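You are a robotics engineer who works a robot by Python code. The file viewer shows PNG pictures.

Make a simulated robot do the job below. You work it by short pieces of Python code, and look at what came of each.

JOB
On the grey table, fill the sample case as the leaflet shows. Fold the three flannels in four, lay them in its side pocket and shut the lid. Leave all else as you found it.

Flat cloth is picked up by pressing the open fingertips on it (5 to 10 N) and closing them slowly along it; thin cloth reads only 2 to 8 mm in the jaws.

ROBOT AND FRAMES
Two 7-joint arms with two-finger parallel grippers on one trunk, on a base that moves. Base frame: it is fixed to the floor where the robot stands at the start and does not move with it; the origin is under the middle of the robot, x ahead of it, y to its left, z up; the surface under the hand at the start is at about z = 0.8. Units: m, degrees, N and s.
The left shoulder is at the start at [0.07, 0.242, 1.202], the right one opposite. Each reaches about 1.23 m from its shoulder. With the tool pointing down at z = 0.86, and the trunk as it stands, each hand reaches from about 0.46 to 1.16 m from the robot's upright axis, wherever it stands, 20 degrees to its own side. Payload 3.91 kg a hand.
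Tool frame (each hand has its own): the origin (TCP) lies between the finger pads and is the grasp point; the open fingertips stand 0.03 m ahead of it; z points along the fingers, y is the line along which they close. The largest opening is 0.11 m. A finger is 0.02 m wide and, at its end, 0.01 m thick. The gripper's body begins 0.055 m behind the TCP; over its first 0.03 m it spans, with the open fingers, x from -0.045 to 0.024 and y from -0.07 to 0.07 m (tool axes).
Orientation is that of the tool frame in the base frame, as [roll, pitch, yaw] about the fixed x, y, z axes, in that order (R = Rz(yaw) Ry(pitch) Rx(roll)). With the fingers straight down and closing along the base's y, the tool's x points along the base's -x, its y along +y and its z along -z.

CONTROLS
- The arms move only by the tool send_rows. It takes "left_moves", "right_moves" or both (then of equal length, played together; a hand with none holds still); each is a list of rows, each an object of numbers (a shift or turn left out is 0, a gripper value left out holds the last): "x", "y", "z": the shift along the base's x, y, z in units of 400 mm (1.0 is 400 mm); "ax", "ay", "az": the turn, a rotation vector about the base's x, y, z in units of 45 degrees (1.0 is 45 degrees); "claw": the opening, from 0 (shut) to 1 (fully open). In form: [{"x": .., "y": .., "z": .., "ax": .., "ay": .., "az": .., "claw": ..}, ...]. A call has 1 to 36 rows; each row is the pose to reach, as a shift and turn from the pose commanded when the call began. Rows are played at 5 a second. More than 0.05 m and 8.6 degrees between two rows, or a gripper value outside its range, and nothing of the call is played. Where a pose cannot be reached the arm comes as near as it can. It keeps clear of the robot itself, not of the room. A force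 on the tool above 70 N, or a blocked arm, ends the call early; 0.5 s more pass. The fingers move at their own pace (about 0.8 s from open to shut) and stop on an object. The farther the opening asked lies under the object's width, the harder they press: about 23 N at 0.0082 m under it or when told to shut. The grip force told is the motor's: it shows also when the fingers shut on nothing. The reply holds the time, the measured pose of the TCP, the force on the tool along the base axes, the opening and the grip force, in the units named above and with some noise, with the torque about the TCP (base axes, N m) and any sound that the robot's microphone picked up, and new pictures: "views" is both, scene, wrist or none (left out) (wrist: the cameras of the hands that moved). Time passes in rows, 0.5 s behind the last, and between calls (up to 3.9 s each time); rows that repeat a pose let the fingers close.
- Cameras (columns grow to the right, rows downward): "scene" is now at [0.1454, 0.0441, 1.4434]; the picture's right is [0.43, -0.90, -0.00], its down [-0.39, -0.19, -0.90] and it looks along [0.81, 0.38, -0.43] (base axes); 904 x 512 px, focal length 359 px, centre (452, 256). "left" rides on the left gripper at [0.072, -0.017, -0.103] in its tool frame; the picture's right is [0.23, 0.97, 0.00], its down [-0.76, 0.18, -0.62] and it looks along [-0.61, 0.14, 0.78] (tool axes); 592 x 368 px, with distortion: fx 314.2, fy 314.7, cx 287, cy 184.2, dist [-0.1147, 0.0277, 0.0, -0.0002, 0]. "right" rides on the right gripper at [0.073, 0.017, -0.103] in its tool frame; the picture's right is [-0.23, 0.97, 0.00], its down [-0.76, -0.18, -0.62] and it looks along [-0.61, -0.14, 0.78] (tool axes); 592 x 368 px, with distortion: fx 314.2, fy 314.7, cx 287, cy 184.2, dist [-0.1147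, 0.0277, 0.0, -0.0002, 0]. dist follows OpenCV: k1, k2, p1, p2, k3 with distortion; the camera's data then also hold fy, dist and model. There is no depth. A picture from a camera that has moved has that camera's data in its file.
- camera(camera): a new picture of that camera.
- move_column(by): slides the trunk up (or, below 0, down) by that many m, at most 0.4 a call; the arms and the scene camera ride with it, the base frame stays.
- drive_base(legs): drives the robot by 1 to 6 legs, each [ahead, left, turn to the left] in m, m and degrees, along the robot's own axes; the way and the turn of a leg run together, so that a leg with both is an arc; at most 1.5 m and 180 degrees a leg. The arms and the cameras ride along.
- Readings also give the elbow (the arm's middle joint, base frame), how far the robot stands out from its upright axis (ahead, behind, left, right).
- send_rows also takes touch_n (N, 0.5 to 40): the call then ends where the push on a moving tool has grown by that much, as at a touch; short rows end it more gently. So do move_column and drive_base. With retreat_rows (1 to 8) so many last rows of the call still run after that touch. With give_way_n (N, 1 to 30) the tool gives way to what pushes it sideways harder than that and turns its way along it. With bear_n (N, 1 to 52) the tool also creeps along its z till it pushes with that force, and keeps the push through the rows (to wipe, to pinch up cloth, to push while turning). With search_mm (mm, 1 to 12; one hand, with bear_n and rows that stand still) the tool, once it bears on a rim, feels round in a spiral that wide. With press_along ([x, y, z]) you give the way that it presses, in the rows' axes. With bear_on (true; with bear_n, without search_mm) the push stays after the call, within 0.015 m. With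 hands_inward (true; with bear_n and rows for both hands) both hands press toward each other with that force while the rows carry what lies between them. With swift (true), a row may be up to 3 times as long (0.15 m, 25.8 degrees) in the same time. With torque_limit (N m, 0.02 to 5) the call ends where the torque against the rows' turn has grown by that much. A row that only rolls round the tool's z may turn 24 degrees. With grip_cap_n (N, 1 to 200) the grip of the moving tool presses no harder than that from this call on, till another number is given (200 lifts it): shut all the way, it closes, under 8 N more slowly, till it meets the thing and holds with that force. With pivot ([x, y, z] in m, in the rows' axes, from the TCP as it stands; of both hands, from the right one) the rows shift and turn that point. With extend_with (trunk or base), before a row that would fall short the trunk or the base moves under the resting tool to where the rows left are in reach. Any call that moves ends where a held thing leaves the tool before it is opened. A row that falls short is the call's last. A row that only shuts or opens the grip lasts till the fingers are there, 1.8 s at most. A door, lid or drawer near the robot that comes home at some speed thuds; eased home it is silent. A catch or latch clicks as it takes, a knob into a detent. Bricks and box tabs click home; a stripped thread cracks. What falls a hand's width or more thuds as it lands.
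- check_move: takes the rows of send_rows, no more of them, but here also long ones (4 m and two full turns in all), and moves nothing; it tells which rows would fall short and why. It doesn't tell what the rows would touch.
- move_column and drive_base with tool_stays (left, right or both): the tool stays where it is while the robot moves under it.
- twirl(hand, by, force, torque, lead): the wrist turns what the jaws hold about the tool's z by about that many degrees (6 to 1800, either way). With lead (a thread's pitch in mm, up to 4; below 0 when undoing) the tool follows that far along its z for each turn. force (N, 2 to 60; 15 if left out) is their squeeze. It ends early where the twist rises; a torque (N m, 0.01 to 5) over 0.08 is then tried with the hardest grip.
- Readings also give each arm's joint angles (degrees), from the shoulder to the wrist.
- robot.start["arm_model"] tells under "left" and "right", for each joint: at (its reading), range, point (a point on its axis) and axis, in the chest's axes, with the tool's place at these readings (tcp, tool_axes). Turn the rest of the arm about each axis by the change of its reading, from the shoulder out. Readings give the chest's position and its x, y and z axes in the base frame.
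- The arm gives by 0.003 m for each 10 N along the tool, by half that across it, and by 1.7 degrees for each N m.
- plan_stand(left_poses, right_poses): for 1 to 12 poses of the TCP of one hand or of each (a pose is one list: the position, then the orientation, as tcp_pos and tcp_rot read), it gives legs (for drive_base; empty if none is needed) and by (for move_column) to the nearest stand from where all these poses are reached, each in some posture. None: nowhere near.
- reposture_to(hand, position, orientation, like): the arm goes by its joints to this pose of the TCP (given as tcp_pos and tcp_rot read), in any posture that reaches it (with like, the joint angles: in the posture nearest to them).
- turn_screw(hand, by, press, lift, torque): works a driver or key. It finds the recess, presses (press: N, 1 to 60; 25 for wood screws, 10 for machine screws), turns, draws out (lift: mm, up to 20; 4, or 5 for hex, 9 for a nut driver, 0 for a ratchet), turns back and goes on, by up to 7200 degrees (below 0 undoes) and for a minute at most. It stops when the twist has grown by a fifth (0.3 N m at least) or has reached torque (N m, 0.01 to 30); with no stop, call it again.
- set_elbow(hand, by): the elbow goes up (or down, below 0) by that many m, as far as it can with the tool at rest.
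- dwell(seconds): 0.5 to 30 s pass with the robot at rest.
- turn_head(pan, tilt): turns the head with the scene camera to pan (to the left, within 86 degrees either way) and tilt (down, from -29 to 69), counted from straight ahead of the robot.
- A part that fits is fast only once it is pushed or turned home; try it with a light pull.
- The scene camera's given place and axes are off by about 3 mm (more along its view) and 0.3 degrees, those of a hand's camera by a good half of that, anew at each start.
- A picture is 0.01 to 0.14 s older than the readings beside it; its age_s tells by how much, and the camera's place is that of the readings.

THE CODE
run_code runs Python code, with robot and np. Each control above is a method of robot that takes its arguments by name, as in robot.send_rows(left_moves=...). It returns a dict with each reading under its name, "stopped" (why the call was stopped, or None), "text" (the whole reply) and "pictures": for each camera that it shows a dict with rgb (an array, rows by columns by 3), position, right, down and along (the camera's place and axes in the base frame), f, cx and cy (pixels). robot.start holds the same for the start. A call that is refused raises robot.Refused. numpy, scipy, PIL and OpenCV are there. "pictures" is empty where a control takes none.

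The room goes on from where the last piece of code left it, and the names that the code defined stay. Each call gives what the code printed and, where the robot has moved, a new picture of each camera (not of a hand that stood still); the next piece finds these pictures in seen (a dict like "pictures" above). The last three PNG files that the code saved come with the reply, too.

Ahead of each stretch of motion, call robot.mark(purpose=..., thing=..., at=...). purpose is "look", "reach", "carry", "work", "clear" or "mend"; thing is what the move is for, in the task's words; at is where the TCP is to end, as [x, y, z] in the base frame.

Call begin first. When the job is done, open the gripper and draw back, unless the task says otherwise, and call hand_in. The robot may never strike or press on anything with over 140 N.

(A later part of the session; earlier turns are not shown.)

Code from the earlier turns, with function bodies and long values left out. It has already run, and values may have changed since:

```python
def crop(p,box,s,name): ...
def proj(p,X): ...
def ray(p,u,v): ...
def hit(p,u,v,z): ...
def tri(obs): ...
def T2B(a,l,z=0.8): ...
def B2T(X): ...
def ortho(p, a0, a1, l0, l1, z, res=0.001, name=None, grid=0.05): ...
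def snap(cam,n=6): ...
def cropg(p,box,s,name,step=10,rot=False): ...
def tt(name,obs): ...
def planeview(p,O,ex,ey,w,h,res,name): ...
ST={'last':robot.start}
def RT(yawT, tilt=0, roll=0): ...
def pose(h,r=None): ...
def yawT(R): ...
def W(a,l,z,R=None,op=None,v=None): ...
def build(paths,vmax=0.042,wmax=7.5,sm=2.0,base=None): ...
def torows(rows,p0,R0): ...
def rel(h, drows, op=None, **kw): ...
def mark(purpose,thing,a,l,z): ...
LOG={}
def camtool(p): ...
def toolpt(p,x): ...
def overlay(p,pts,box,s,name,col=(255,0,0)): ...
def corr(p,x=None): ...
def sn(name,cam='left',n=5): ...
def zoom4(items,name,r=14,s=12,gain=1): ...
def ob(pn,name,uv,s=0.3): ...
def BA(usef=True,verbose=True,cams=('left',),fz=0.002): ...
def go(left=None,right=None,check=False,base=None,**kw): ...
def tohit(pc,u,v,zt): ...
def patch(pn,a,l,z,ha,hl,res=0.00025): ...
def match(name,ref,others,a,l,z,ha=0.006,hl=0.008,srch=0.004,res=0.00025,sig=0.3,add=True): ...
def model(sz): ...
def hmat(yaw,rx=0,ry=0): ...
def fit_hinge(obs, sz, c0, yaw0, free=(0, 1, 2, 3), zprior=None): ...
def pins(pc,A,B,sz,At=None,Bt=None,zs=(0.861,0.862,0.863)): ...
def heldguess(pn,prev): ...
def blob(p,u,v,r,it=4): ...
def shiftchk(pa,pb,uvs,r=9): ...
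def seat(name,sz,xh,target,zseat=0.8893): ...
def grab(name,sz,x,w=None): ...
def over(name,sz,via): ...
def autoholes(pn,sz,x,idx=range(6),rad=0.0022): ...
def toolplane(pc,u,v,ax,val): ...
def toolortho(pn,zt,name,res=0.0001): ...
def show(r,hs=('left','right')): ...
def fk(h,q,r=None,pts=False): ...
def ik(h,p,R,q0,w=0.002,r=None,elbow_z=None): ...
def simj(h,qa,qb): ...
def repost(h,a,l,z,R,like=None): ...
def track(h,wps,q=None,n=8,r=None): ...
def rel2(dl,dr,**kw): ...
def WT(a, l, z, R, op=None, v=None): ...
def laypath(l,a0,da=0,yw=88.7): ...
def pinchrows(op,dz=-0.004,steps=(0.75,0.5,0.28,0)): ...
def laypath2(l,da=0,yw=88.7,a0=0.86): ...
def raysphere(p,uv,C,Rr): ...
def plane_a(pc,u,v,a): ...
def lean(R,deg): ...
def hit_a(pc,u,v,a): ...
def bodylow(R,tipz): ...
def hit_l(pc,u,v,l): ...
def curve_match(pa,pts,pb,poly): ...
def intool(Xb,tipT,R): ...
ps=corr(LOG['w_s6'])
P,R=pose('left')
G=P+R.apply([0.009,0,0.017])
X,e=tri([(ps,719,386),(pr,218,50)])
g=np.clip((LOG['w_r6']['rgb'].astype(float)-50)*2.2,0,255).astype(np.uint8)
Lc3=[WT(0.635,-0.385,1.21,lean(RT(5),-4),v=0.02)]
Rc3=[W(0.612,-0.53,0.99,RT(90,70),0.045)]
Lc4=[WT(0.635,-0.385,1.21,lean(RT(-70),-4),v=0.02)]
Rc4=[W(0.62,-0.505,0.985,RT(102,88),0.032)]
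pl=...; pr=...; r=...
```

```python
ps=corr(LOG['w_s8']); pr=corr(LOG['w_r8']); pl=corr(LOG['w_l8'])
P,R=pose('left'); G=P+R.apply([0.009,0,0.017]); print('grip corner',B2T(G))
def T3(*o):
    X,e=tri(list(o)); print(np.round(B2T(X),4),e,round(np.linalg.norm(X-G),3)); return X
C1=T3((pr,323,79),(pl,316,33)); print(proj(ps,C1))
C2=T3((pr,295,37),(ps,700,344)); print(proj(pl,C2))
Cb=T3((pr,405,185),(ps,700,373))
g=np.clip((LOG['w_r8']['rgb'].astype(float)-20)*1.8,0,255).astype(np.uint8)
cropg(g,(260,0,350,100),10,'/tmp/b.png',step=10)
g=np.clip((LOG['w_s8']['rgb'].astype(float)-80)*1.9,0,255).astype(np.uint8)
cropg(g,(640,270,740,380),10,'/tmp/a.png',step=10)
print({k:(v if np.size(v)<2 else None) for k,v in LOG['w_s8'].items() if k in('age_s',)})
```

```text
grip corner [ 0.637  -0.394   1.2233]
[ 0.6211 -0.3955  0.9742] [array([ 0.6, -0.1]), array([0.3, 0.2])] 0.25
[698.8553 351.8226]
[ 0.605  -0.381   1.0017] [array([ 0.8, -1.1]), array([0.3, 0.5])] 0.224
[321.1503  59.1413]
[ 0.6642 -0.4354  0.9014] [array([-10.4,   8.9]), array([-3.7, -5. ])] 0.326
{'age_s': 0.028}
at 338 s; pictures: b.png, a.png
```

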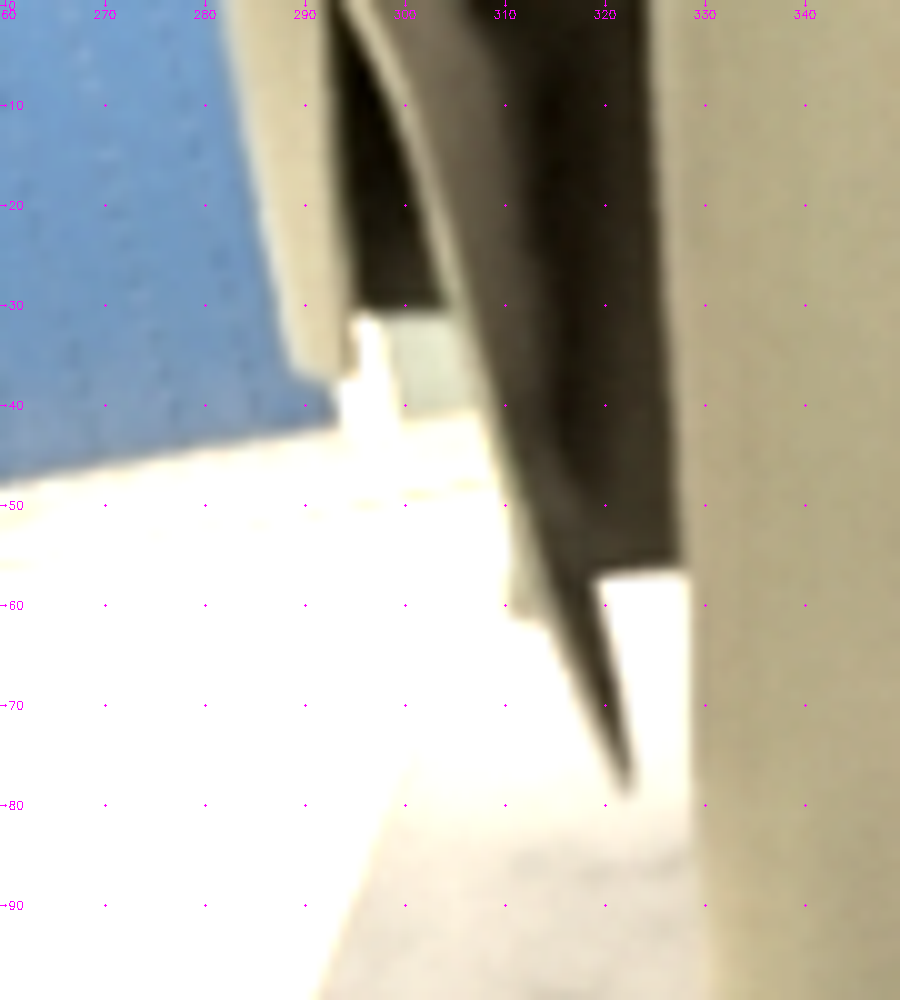

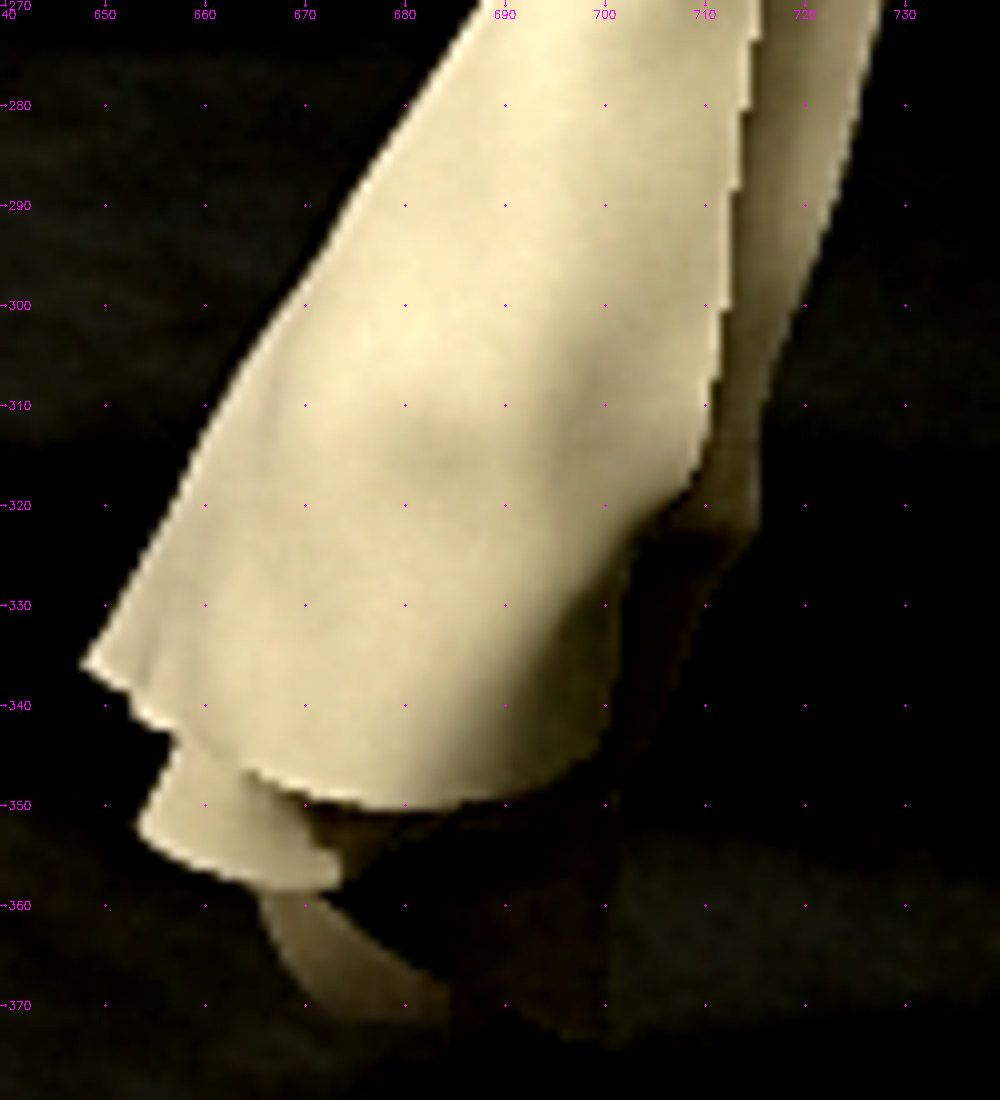

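```python
print('C2 edge'); curve_match(ps,[(709,317),(702.5,323),(701.3,331),(700.3,340),(699,344.5)],pr,[(290,-20),(291.5,0),(292.5,15),(294,30),(293.5,37)])
print('C2 hem'); curve_match(ps,[(695,347.5),(690,349),(682,350.5),(673,350)],pr,[(293.5,37),(289,37),(288,33)])
print('C1 edge'); curve_match(pr,[(295,0),(300,12),(304,25),(308,40),(314,58)],pl,[(316,33),(319,36),(320,44),(324,50),(319,52),(319,70),(320,76)])
curve_match(pr,[(295,0),(300,12),(304,25),(308,40),(314,58)],ps,[(717,305),(715.5,311),(715.5,322),(710,330),(707,340),(700,351)])
print('C1 hem'); curve_match(ps,[(685,351),(674,357),(663,358),(653,352.5)],pr,[(323,79),(317,62),(311,61),(310,55)])
cropg(LOG['w_s8'],(640,290,740,385),10,'/tmp/a.png',step=10)
```

```text
C2 edge
(709, 317) [ 0.6143 -0.3897  1.0408] [290. -20.] 16.2
(702.5, 323) [ 0.6093 -0.3771  1.037 ] [290. -20.] 4.9
(701.3, 331) [ 0.6066 -0.3763  1.026 ] [291.  -3.] 0.0
(700.3, 340) [ 0.6046 -0.3782  1.0106] [293.  22.] 0.0
(699, 344.5) [ 0.6033 -0.3776  1.0031] [294.  33.] 0.0
C2 hem
(695, 347.5) [ 0.601  -0.3717  0.9989] [294.  37.] 0.3
(690, 349) [ 0.5993 -0.364   0.9969] [294.  37.] 1.0
(682, 350.5) [ 0.5972 -0.3523  0.9943] [294.  37.] 3.6
(673, 350) [ 0.5962 -0.3402  0.9927] [294.  37.] 10.4
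C1 edge
(295, 0) [ 0.6124 -0.394   1.0265] [324.  50.] 0.0
(300, 12) [ 0.613  -0.3897  1.0182] [320.  51.] 0.0
(304, 25) [ 0.6146 -0.3934  1.0109] [321.  46.] 0.0
(308, 40) [ 0.6152 -0.3928  1.0011] [320.  44.] 0.0
(314, 58) [ 0.6172 -0.395   0.9894] [319.  38.] 0.0
(295, 0) [ 0.6124 -0.3937  1.0265] [711. 329.] 0.2
(300, 12) [ 0.6141 -0.3947  1.0193] [709. 332.] 0.3
(304, 25) [ 0.6151 -0.3958  1.0115] [708. 336.] 0.0
(308, 40) [ 0.6159 -0.3969  1.0022] [707. 340.] 0.2
(314, 58) [ 0.6174 -0.3959  0.9897] [703. 346.] 0.0
C1 hem
(685, 351) [ 0.61   -0.3664  0.9829] [310.  55.] 3.3
(674, 357) [ 0.6054 -0.3484  0.9757] [310.  55.] 0.0
(663, 358) [ 0.6037 -0.3328  0.9721] [310.  55.] 5.3
(653, 352.5) [ 0.6064 -0.3218  0.9728] [310.  55.] 21.5
at 338 s; pictures: a.png
```

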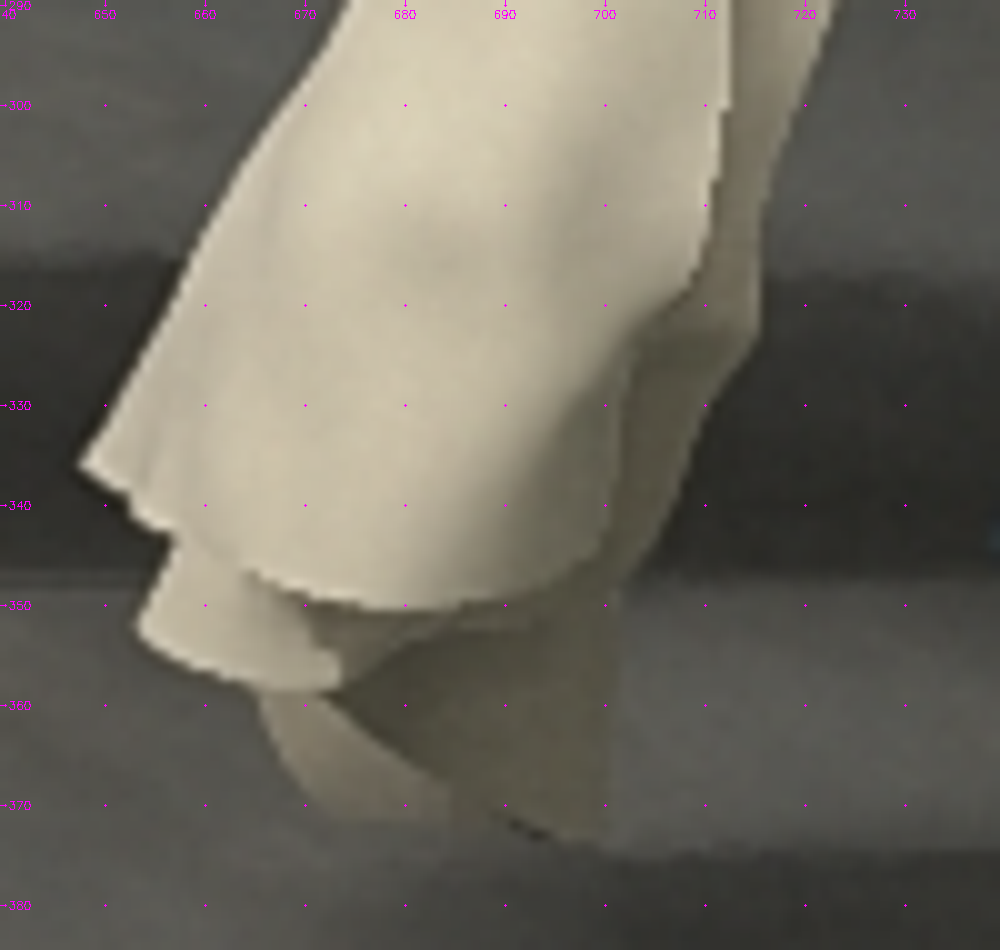

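```python
RGr=RT(102,88); C2T=np.array([0.603,-0.378]); es=np.array([-0.208,0.978]); et=np.array([0.978,0.208])
def ST_(s,t,z,op=None,v=None,R=RGr):
    q=C2T+es*s+et*t; return WT(q[0],q[1],z,R,op,v)
mark('reach','white flannel: the neighbouring corner',0.602,-0.392,1.012)
r=go(right=[ST_(-0.045,-0.026,0.985,0.03,0.02),ST_(0.0,-0.024,0.985,0.03,0.012),ST_(0.003,-0.008,0.985,0.03,0.005)],hold=2)
p=sn('w_s9','scene',1); pl=sn('w_l9','left',1); pr=sn('w_r9','right',1)
cropg(p,(640,280,780,390),9,'/tmp/a.png',step=10)
cropg(pr,(180,0,420,200),5,'/tmp/b.png',step=20)
cropg(pl,(240,0,400,140),6,'/tmp/c.png',step=20)
```

```text
t=340.5 right T [ 0.6006 -0.4055  0.9861] yawT 93.30 zT [-0.206  0.978 -0.036] F [1.8 0.5 2.2] M [-0.29 -0.04  0.27] op 0.0305 g 0.0 q [78.3, 50.1, -86.8, 96.4, -9.7, 77.7, -94.5]
at 341 s; pictures: scene, right, a.png, b.png, c.png
```

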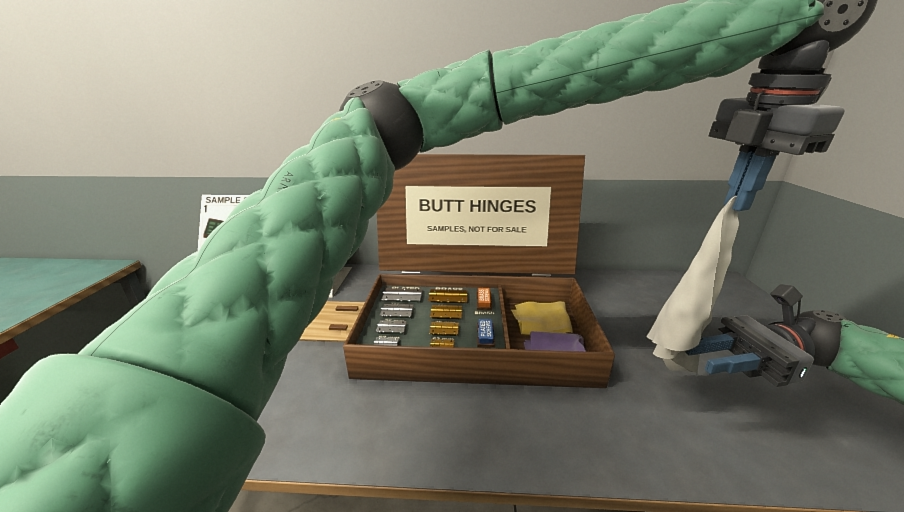

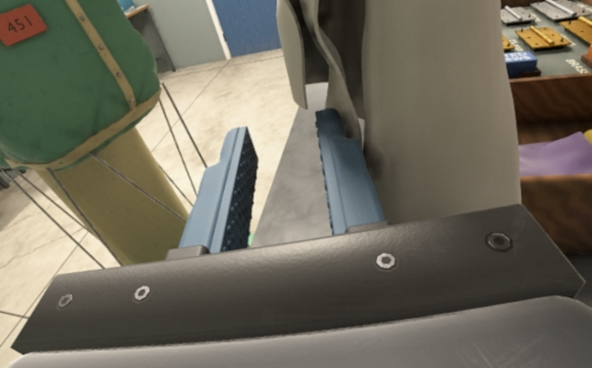

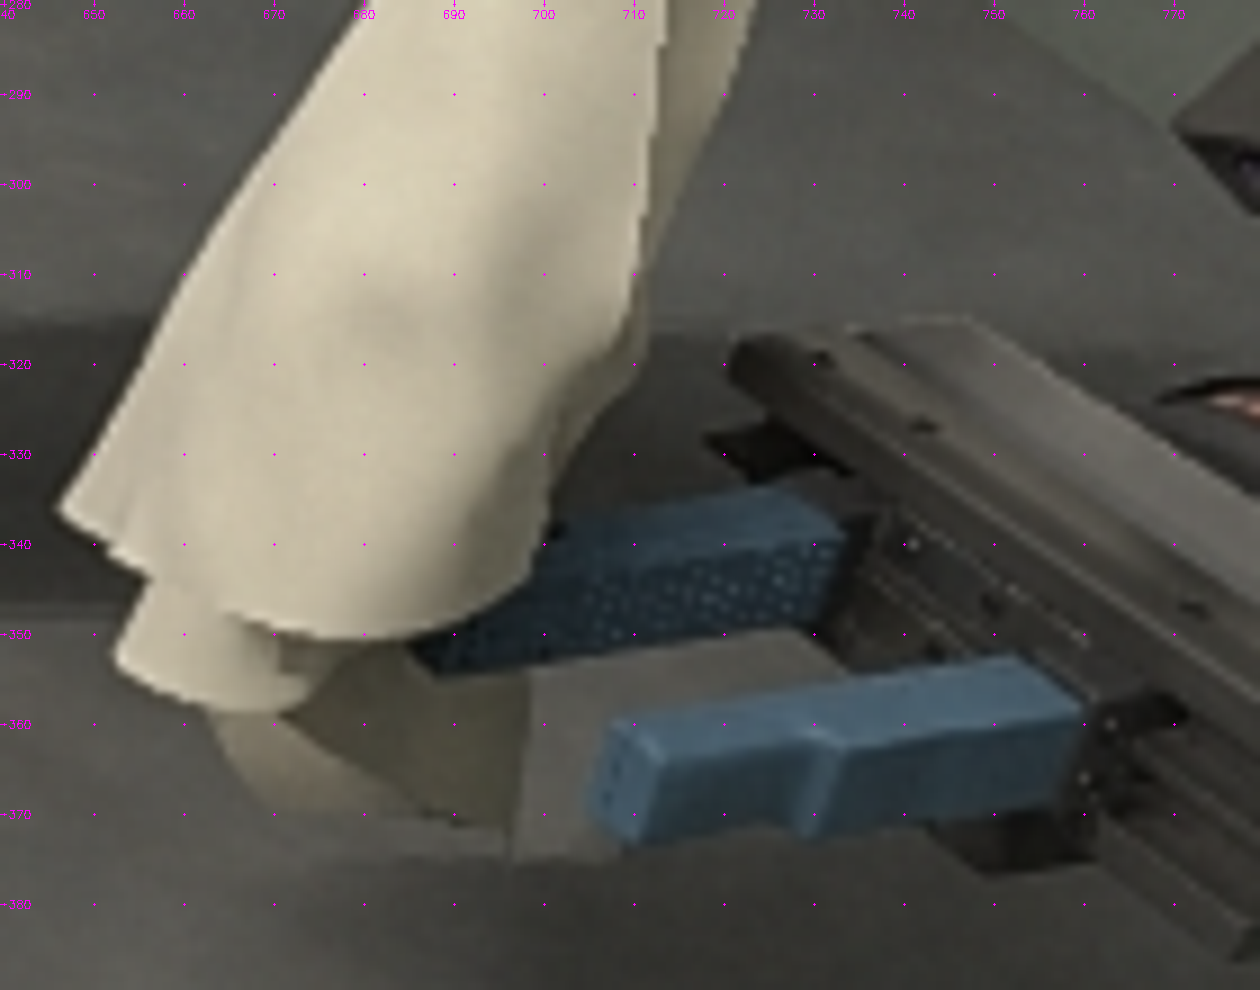

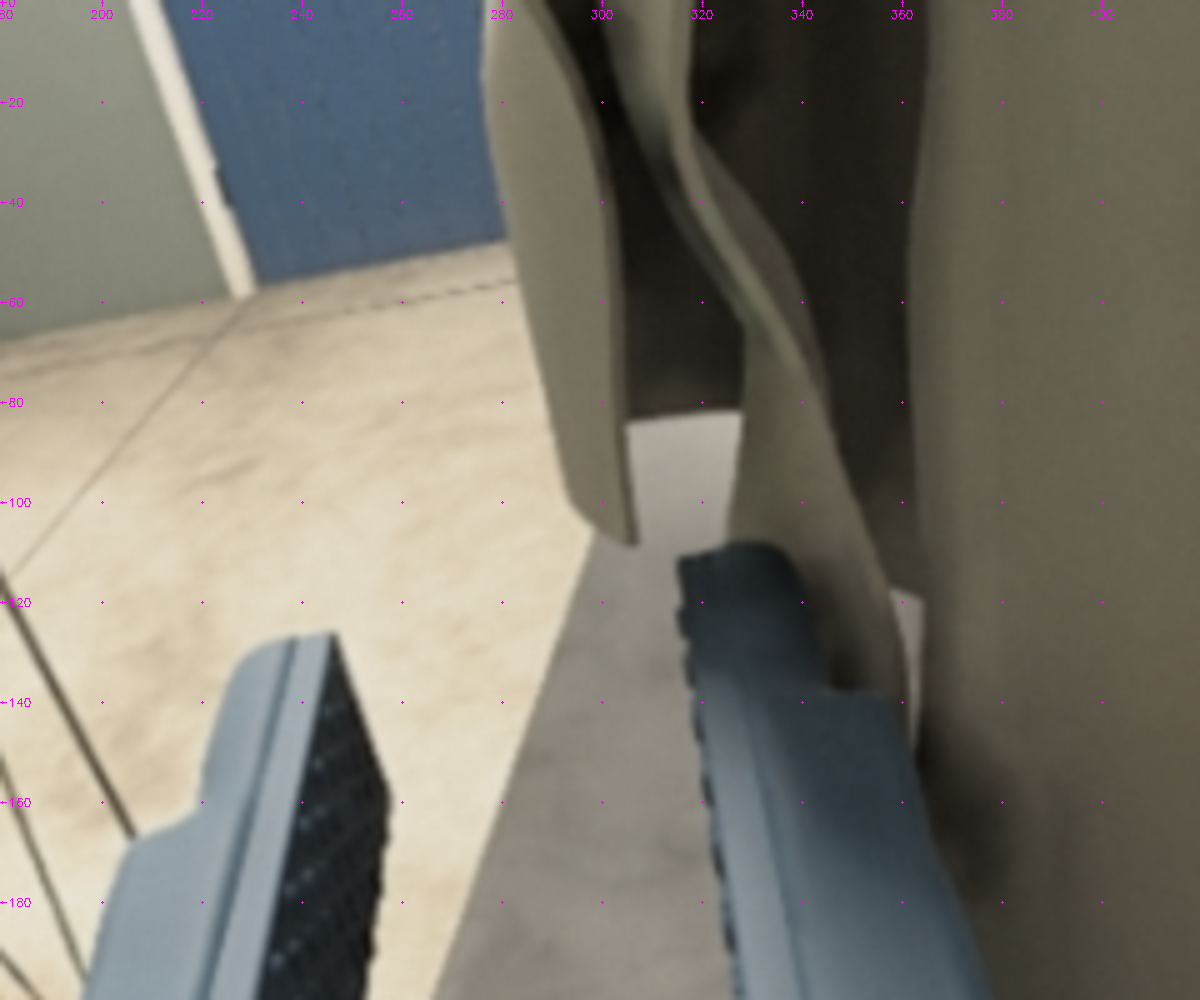

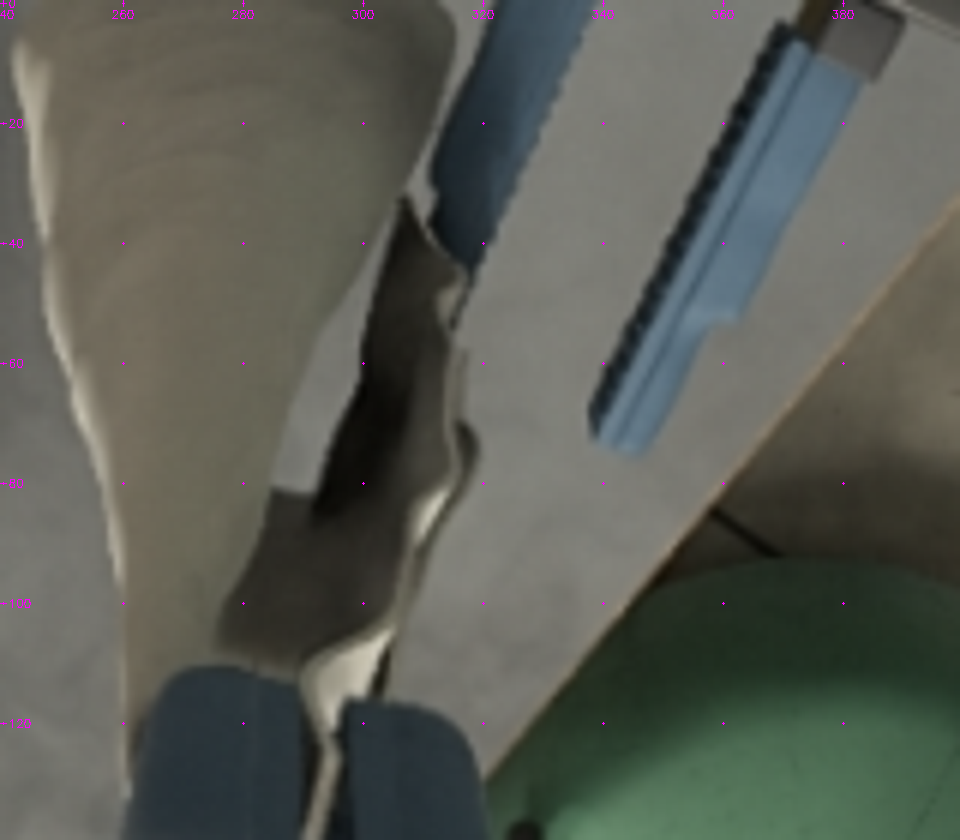

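```python
ps=corr(LOG['w_s9']); pr=corr(LOG['w_r9'])
X,e=tri([(pr,307,108.5),(ps,698.5,344)]); P,R=pose('right'); tipP=P+R.apply([0,0,0.03]); ct=R.inv().apply(X-tipP); print(B2T(X),e,'in tool',ct)
X2,e=tri([(pr,303,60),(ps,700.5,333)]); print(B2T(X2),e,R.inv().apply(X2-tipP))
# want the corner at x=-0.009, z=-0.016, y=+0.009
d=R.apply([ct[0]+0.009,ct[1]-0.009,ct[2]+0.016]); print(B2T(d))
if abs(ct[0]-0.018)<0.008 and abs(ct[2])<0.012:
    t1=B2T(tipP+d)
    tm=B2T(tipP+R.apply([(ct[0]+0.009)*0.6,ct[1]-0.008,(ct[2]+0.016)*0.45]))
    r=go(right=[WT(*tm,RGr,0.03,0.007),WT(*t1,RGr,0.03,0.006)],hold=1)
    p=sn('w_s10','scene',1); pr=sn('w_r10','right',1)
    cropg(p,(640,280,780,390),9,'/tmp/a.png',step=10)
    cropg(pr,(180,0,420,200),5,'/tmp/b.png',step=20)
```

```text
[ 0.6078 -0.3806  1.0001] [array([ 1.4, -1.5]), array([0.4, 0.5])] in tool [ 0.0149  0.0121 -0.0076]
[ 0.6095 -0.3784  1.0203] [array([ 0.6, -0.7]), array([0.1, 0.2])] [ 0.0351  0.0141 -0.0065]
[0.0012 0.0097 0.0236]
t=342.1 right T [ 0.6019 -0.3959  1.0096] yawT 93.40 zT [-0.206  0.978 -0.036] F [1.7 0.3 2.4] M [-0.32 -0.05  0.25] op 0.0305 g 0.1 q [80.0, 49.9, -86.7, 97.5, -8.8, 76.6, -93.0]
at 342 s; pictures: scene, right, a.png, b.png
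```

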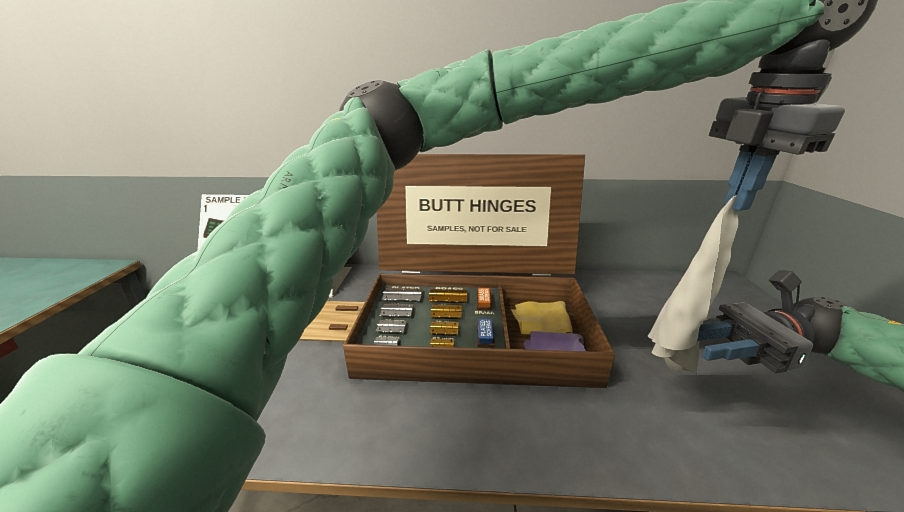

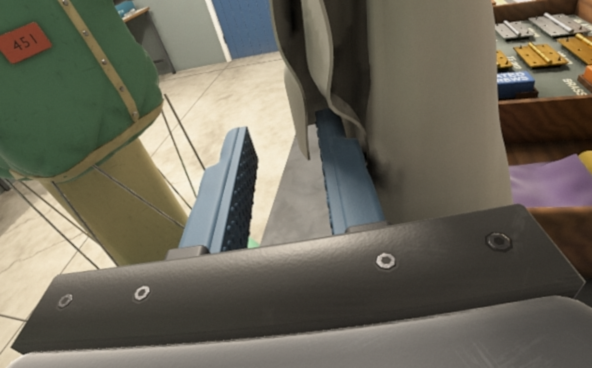

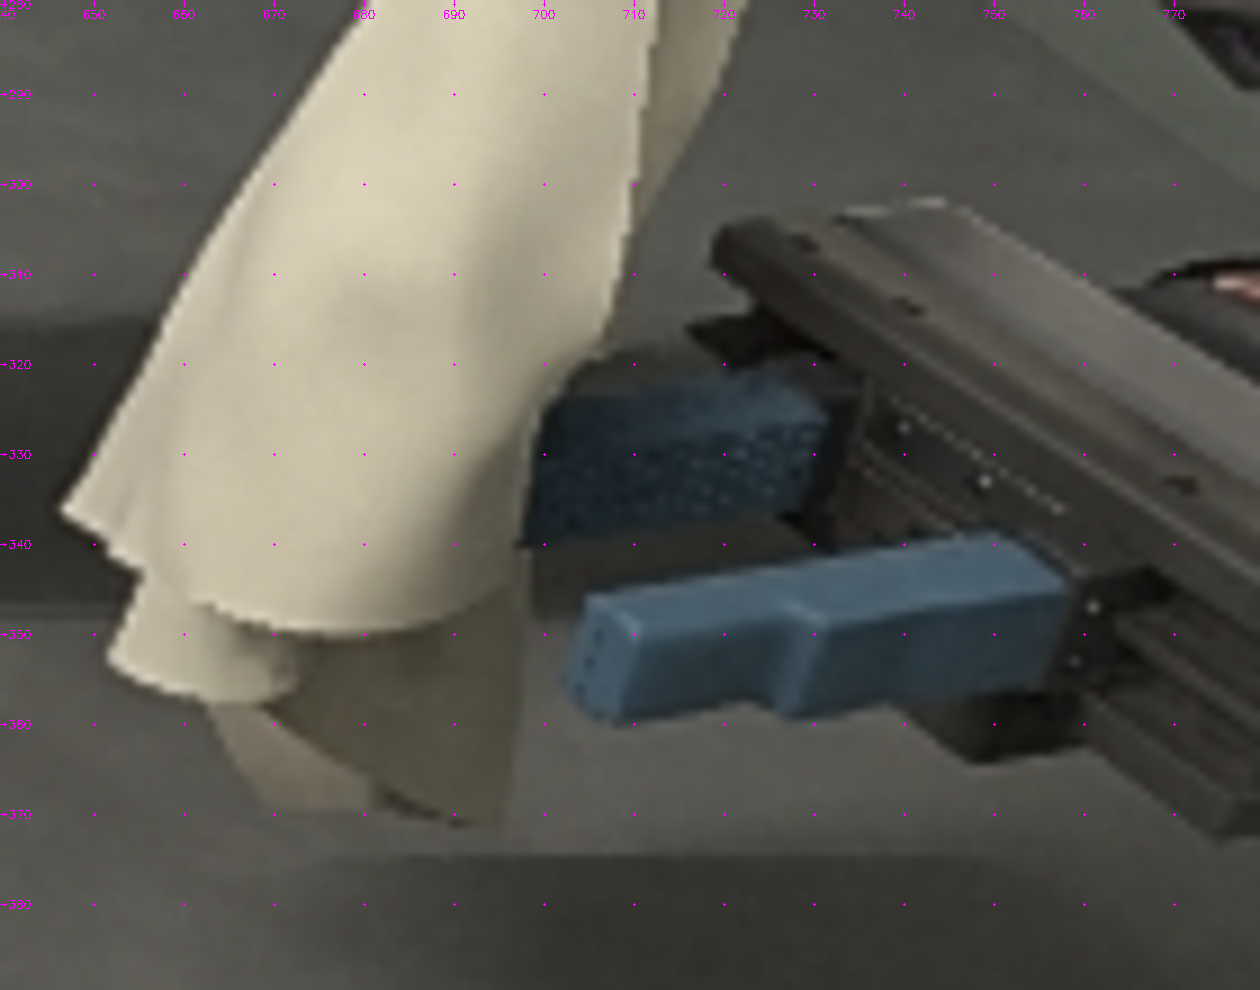

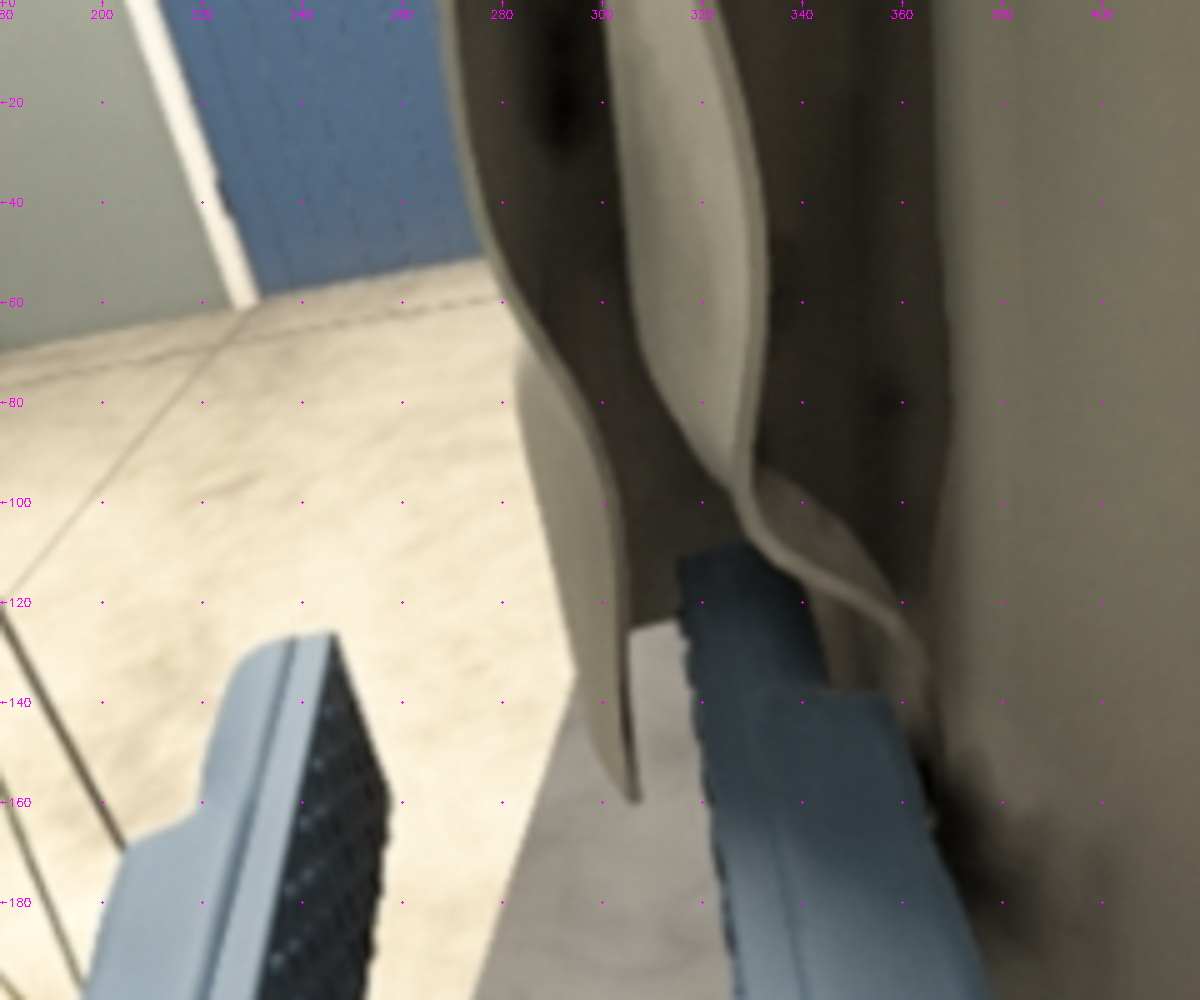

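```python
ps=corr(LOG['w_s10']); pr=corr(LOG['w_r10'])
X,e=tri([(pr,307,160),(ps,696,344)]); P,R=pose('right'); tipP=P+R.apply([0,0,0.03]); ct=R.inv().apply(X-tipP); print(B2T(X),e,'in tool',ct)
Xn,e=tri([(pr,246,126),(ps,704.7,345.8)]); nt=R.inv().apply(Xn-tipP); print('near finger top inner corner',nt,e)
adv=float(np.clip(ct[2]-nt[2]+0.016,0,0.009)); print('adv',adv)
d=B2T(R.apply([0.001,0.003,adv]))
r=rel('right',[(d[0]*0.6,d[1]*0.6,d[2]*0.6,0.03),(d[0],d[1],d[2],0.03),(d[0],d[1],d[2],0),(d[0],d[1],d[2],0),(d[0],d[1],d[2],0)])
p=sn('w_s11','scene',1); pr=sn('w_r11','right',1)
cropg(p,(640,280,780,390),9,'/tmp/a.png',step=10)
cropg(pr,(180,0,420,200),5,'/tmp/b.png',step=20)
```

```text
[ 0.606  -0.3762  1.0003] [array([ 2.2, -2.2]), array([0.8, 0.8])] in tool [-0.0086  0.008  -0.0113]
near finger top inner corner [ 0.0096 -0.0167  0.0001] [array([ 3.2, -2.9]), array([1.3, 1.1])]
adv 0.004672992383394643
t=344.5 right T [ 0.6038 -0.391   1.0104] yawT 100.20 zT [-0.206  0.978 -0.035] F [1.5 0.6 2.1] M [-0.27 -0.05  0.23] op 0.0018 g 22.8 q [79.8, 49.5, -86.4, 97.6, -8.9, 76.2, -93.1]
at 345 s; pictures: scene, right, a.png, b.png
```

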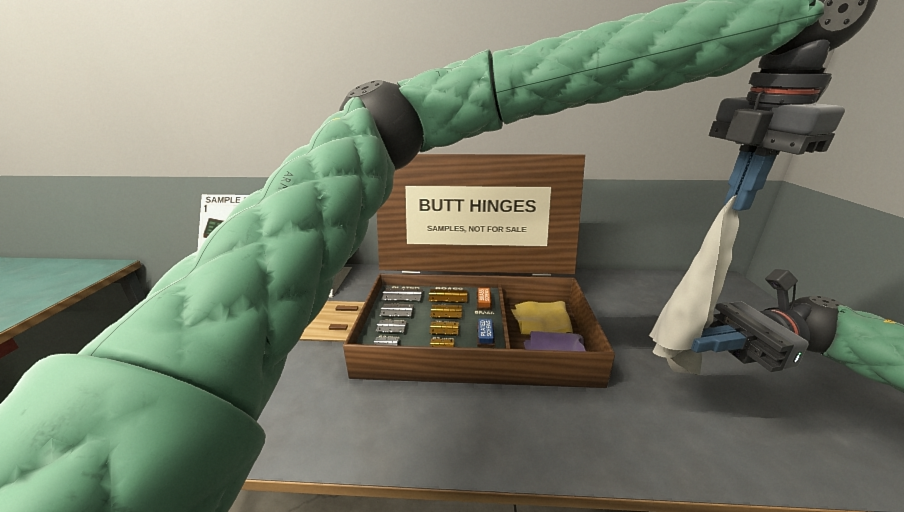

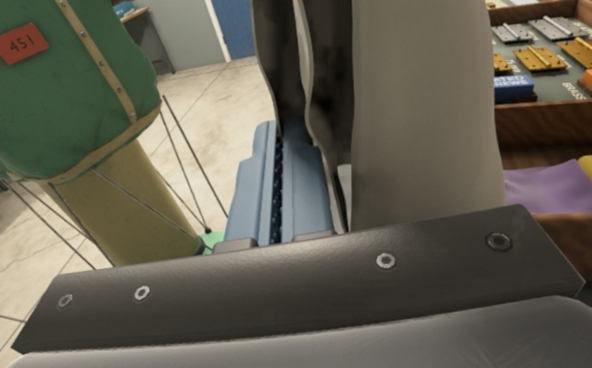

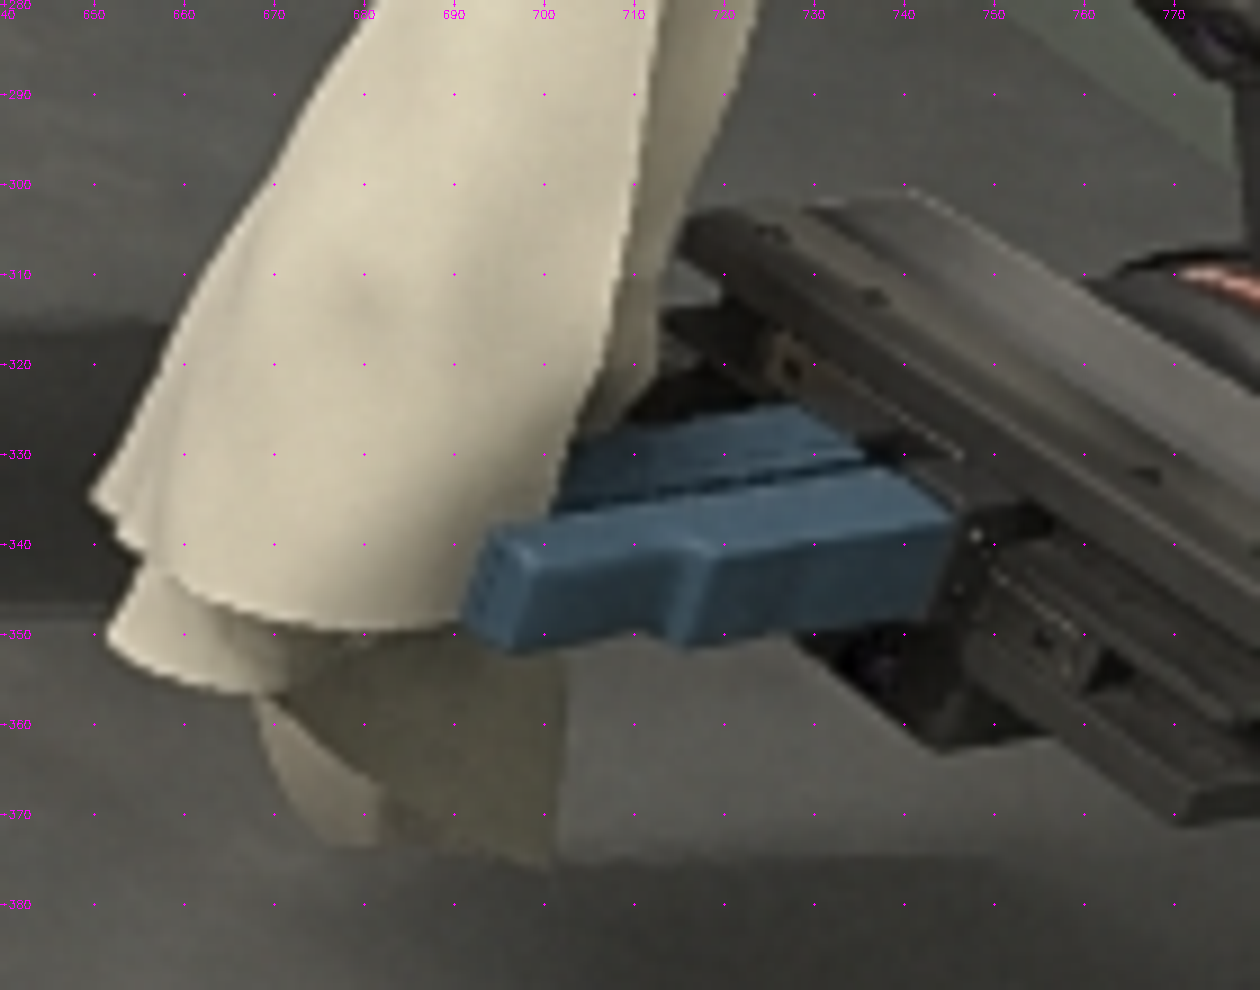

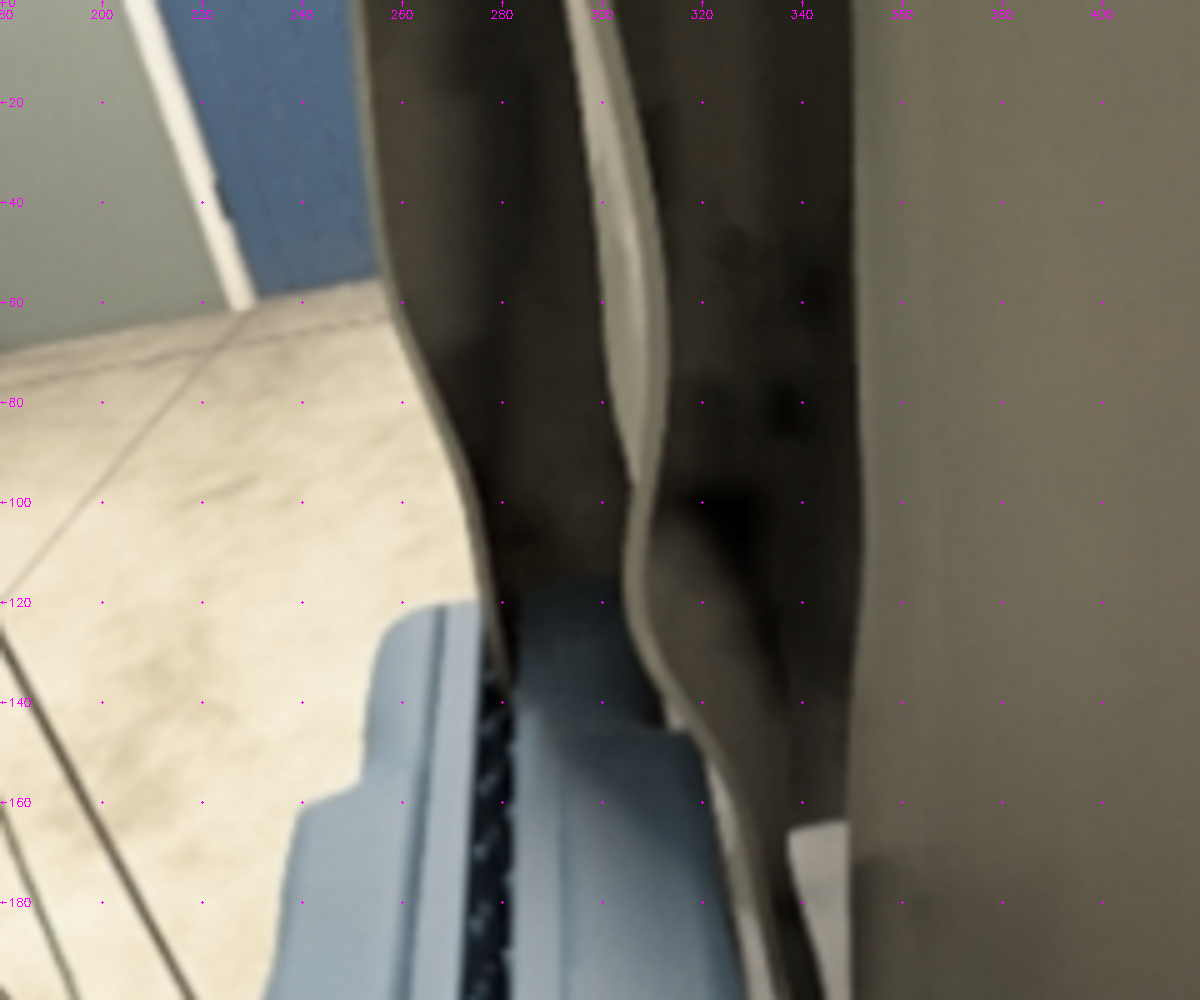

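```python
mark('work','white flannel: spread it between the hands',0.78,-0.415,1.12)
Ls=[WT(0.66,-0.395,1.195,RT(-20),v=0.02),WT(0.70,-0.405,1.16,RT(30),v=0.02),WT(0.75,-0.415,1.115,RT(75),v=0.02),WT(0.78,-0.415,1.09,RT(90),v=0.012)]
Rs=[WT(0.63,-0.46,1.025,RT(98,72),v=0.025),WT(0.68,-0.565,1.055,RT(94,42),v=0.025),WT(0.745,-0.625,1.085,RT(91,14),v=0.02),WT(0.78,-0.645,1.09,RT(90,3),v=0.012)]
track('left',Ls); track('right',Rs)
r=go(left=Ls,right=Rs,check=True)
if 'every row is in reach' in r['text']:
    r=go(left=Ls,right=Rs,hold=3)
    p=sn('w_s12','scene',1); pl=sn('w_l12','left',1); pr=sn('w_r12','right',1)
    cropg(p,(630,215,830,375),6,'/tmp/a.png',step=20)
```

```text
left [ 0.66  -0.395  1.225] yaw 340 [ 111.   15.  -87.   84.  110. -100. -107.] err 0.0 elbowT [0.6544 0.0962 1.3185]
left [ 0.7   -0.405  1.19 ] yaw 30 [112.  14. -94.  80. 111. -95. -62.] err 0.0 elbowT [0.6514 0.0899 1.3231]
left [ 0.75  -0.415  1.145] yaw 75 [ 112.   13. -100.   75.  112.  -91.  -22.] err 0.0 elbowT [0.6509 0.0753 1.3163]
left [ 0.78  -0.415  1.12 ] yaw 90 [ 111.   12. -102.   71.  112.  -89.  -11.] err 0.0 elbowT [0.6532 0.0692 1.3061]
right [ 0.634  -0.4883  1.0343] yaw 98 [ 88.  50. -89.  88. -20.  83. -89.] err 0.0 elbowT [ 0.1678 -0.7626  1.1045]
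right [ 0.6814 -0.585   1.0773] yaw 94 [100.  47. -96.  78. -42.  89. -85.] err 0.0 elbowT [ 0.192  -0.7486  1.1873]
right [ 0.7451 -0.6323  1.1141] yaw 91 [ 109.   38. -104.   69.  -62.   92.  -83.] err 0.0 elbowT [ 0.2478 -0.7043  1.2568]
right [ 0.78   -0.6466  1.12  ] yaw 90 [ 111.   33. -107.   64.  -70.   92.  -84.] err 0.0 elbowT [ 0.2809 -0.6754  1.2759]
25 rows every row is in reach
t=351.2 left T [ 0.7804 -0.4143  1.1198] yawT 89.90 zT [ 0.003  0.002 -1.   ] F [0.2 0.  0.1] M [-0.03  0.03 -0.02] op 0.002 g 22.9 q [111.9, 12.5, -102.9, 73.3, 111.9, -88.5, -9.5]
t=351.2 right T [ 0.7808 -0.6462  1.1196] yawT 90.10 zT [-0.002  0.051 -0.999] F [0.5 0.1 0. ] M [-0.    0.08  0.03] op 0.0018 g 22.8 q [111.2, 34.7, -106.4, 66.6, -70.2, 92.5, -82.6]
at 352 s; pictures: scene, right, left, a.png
```

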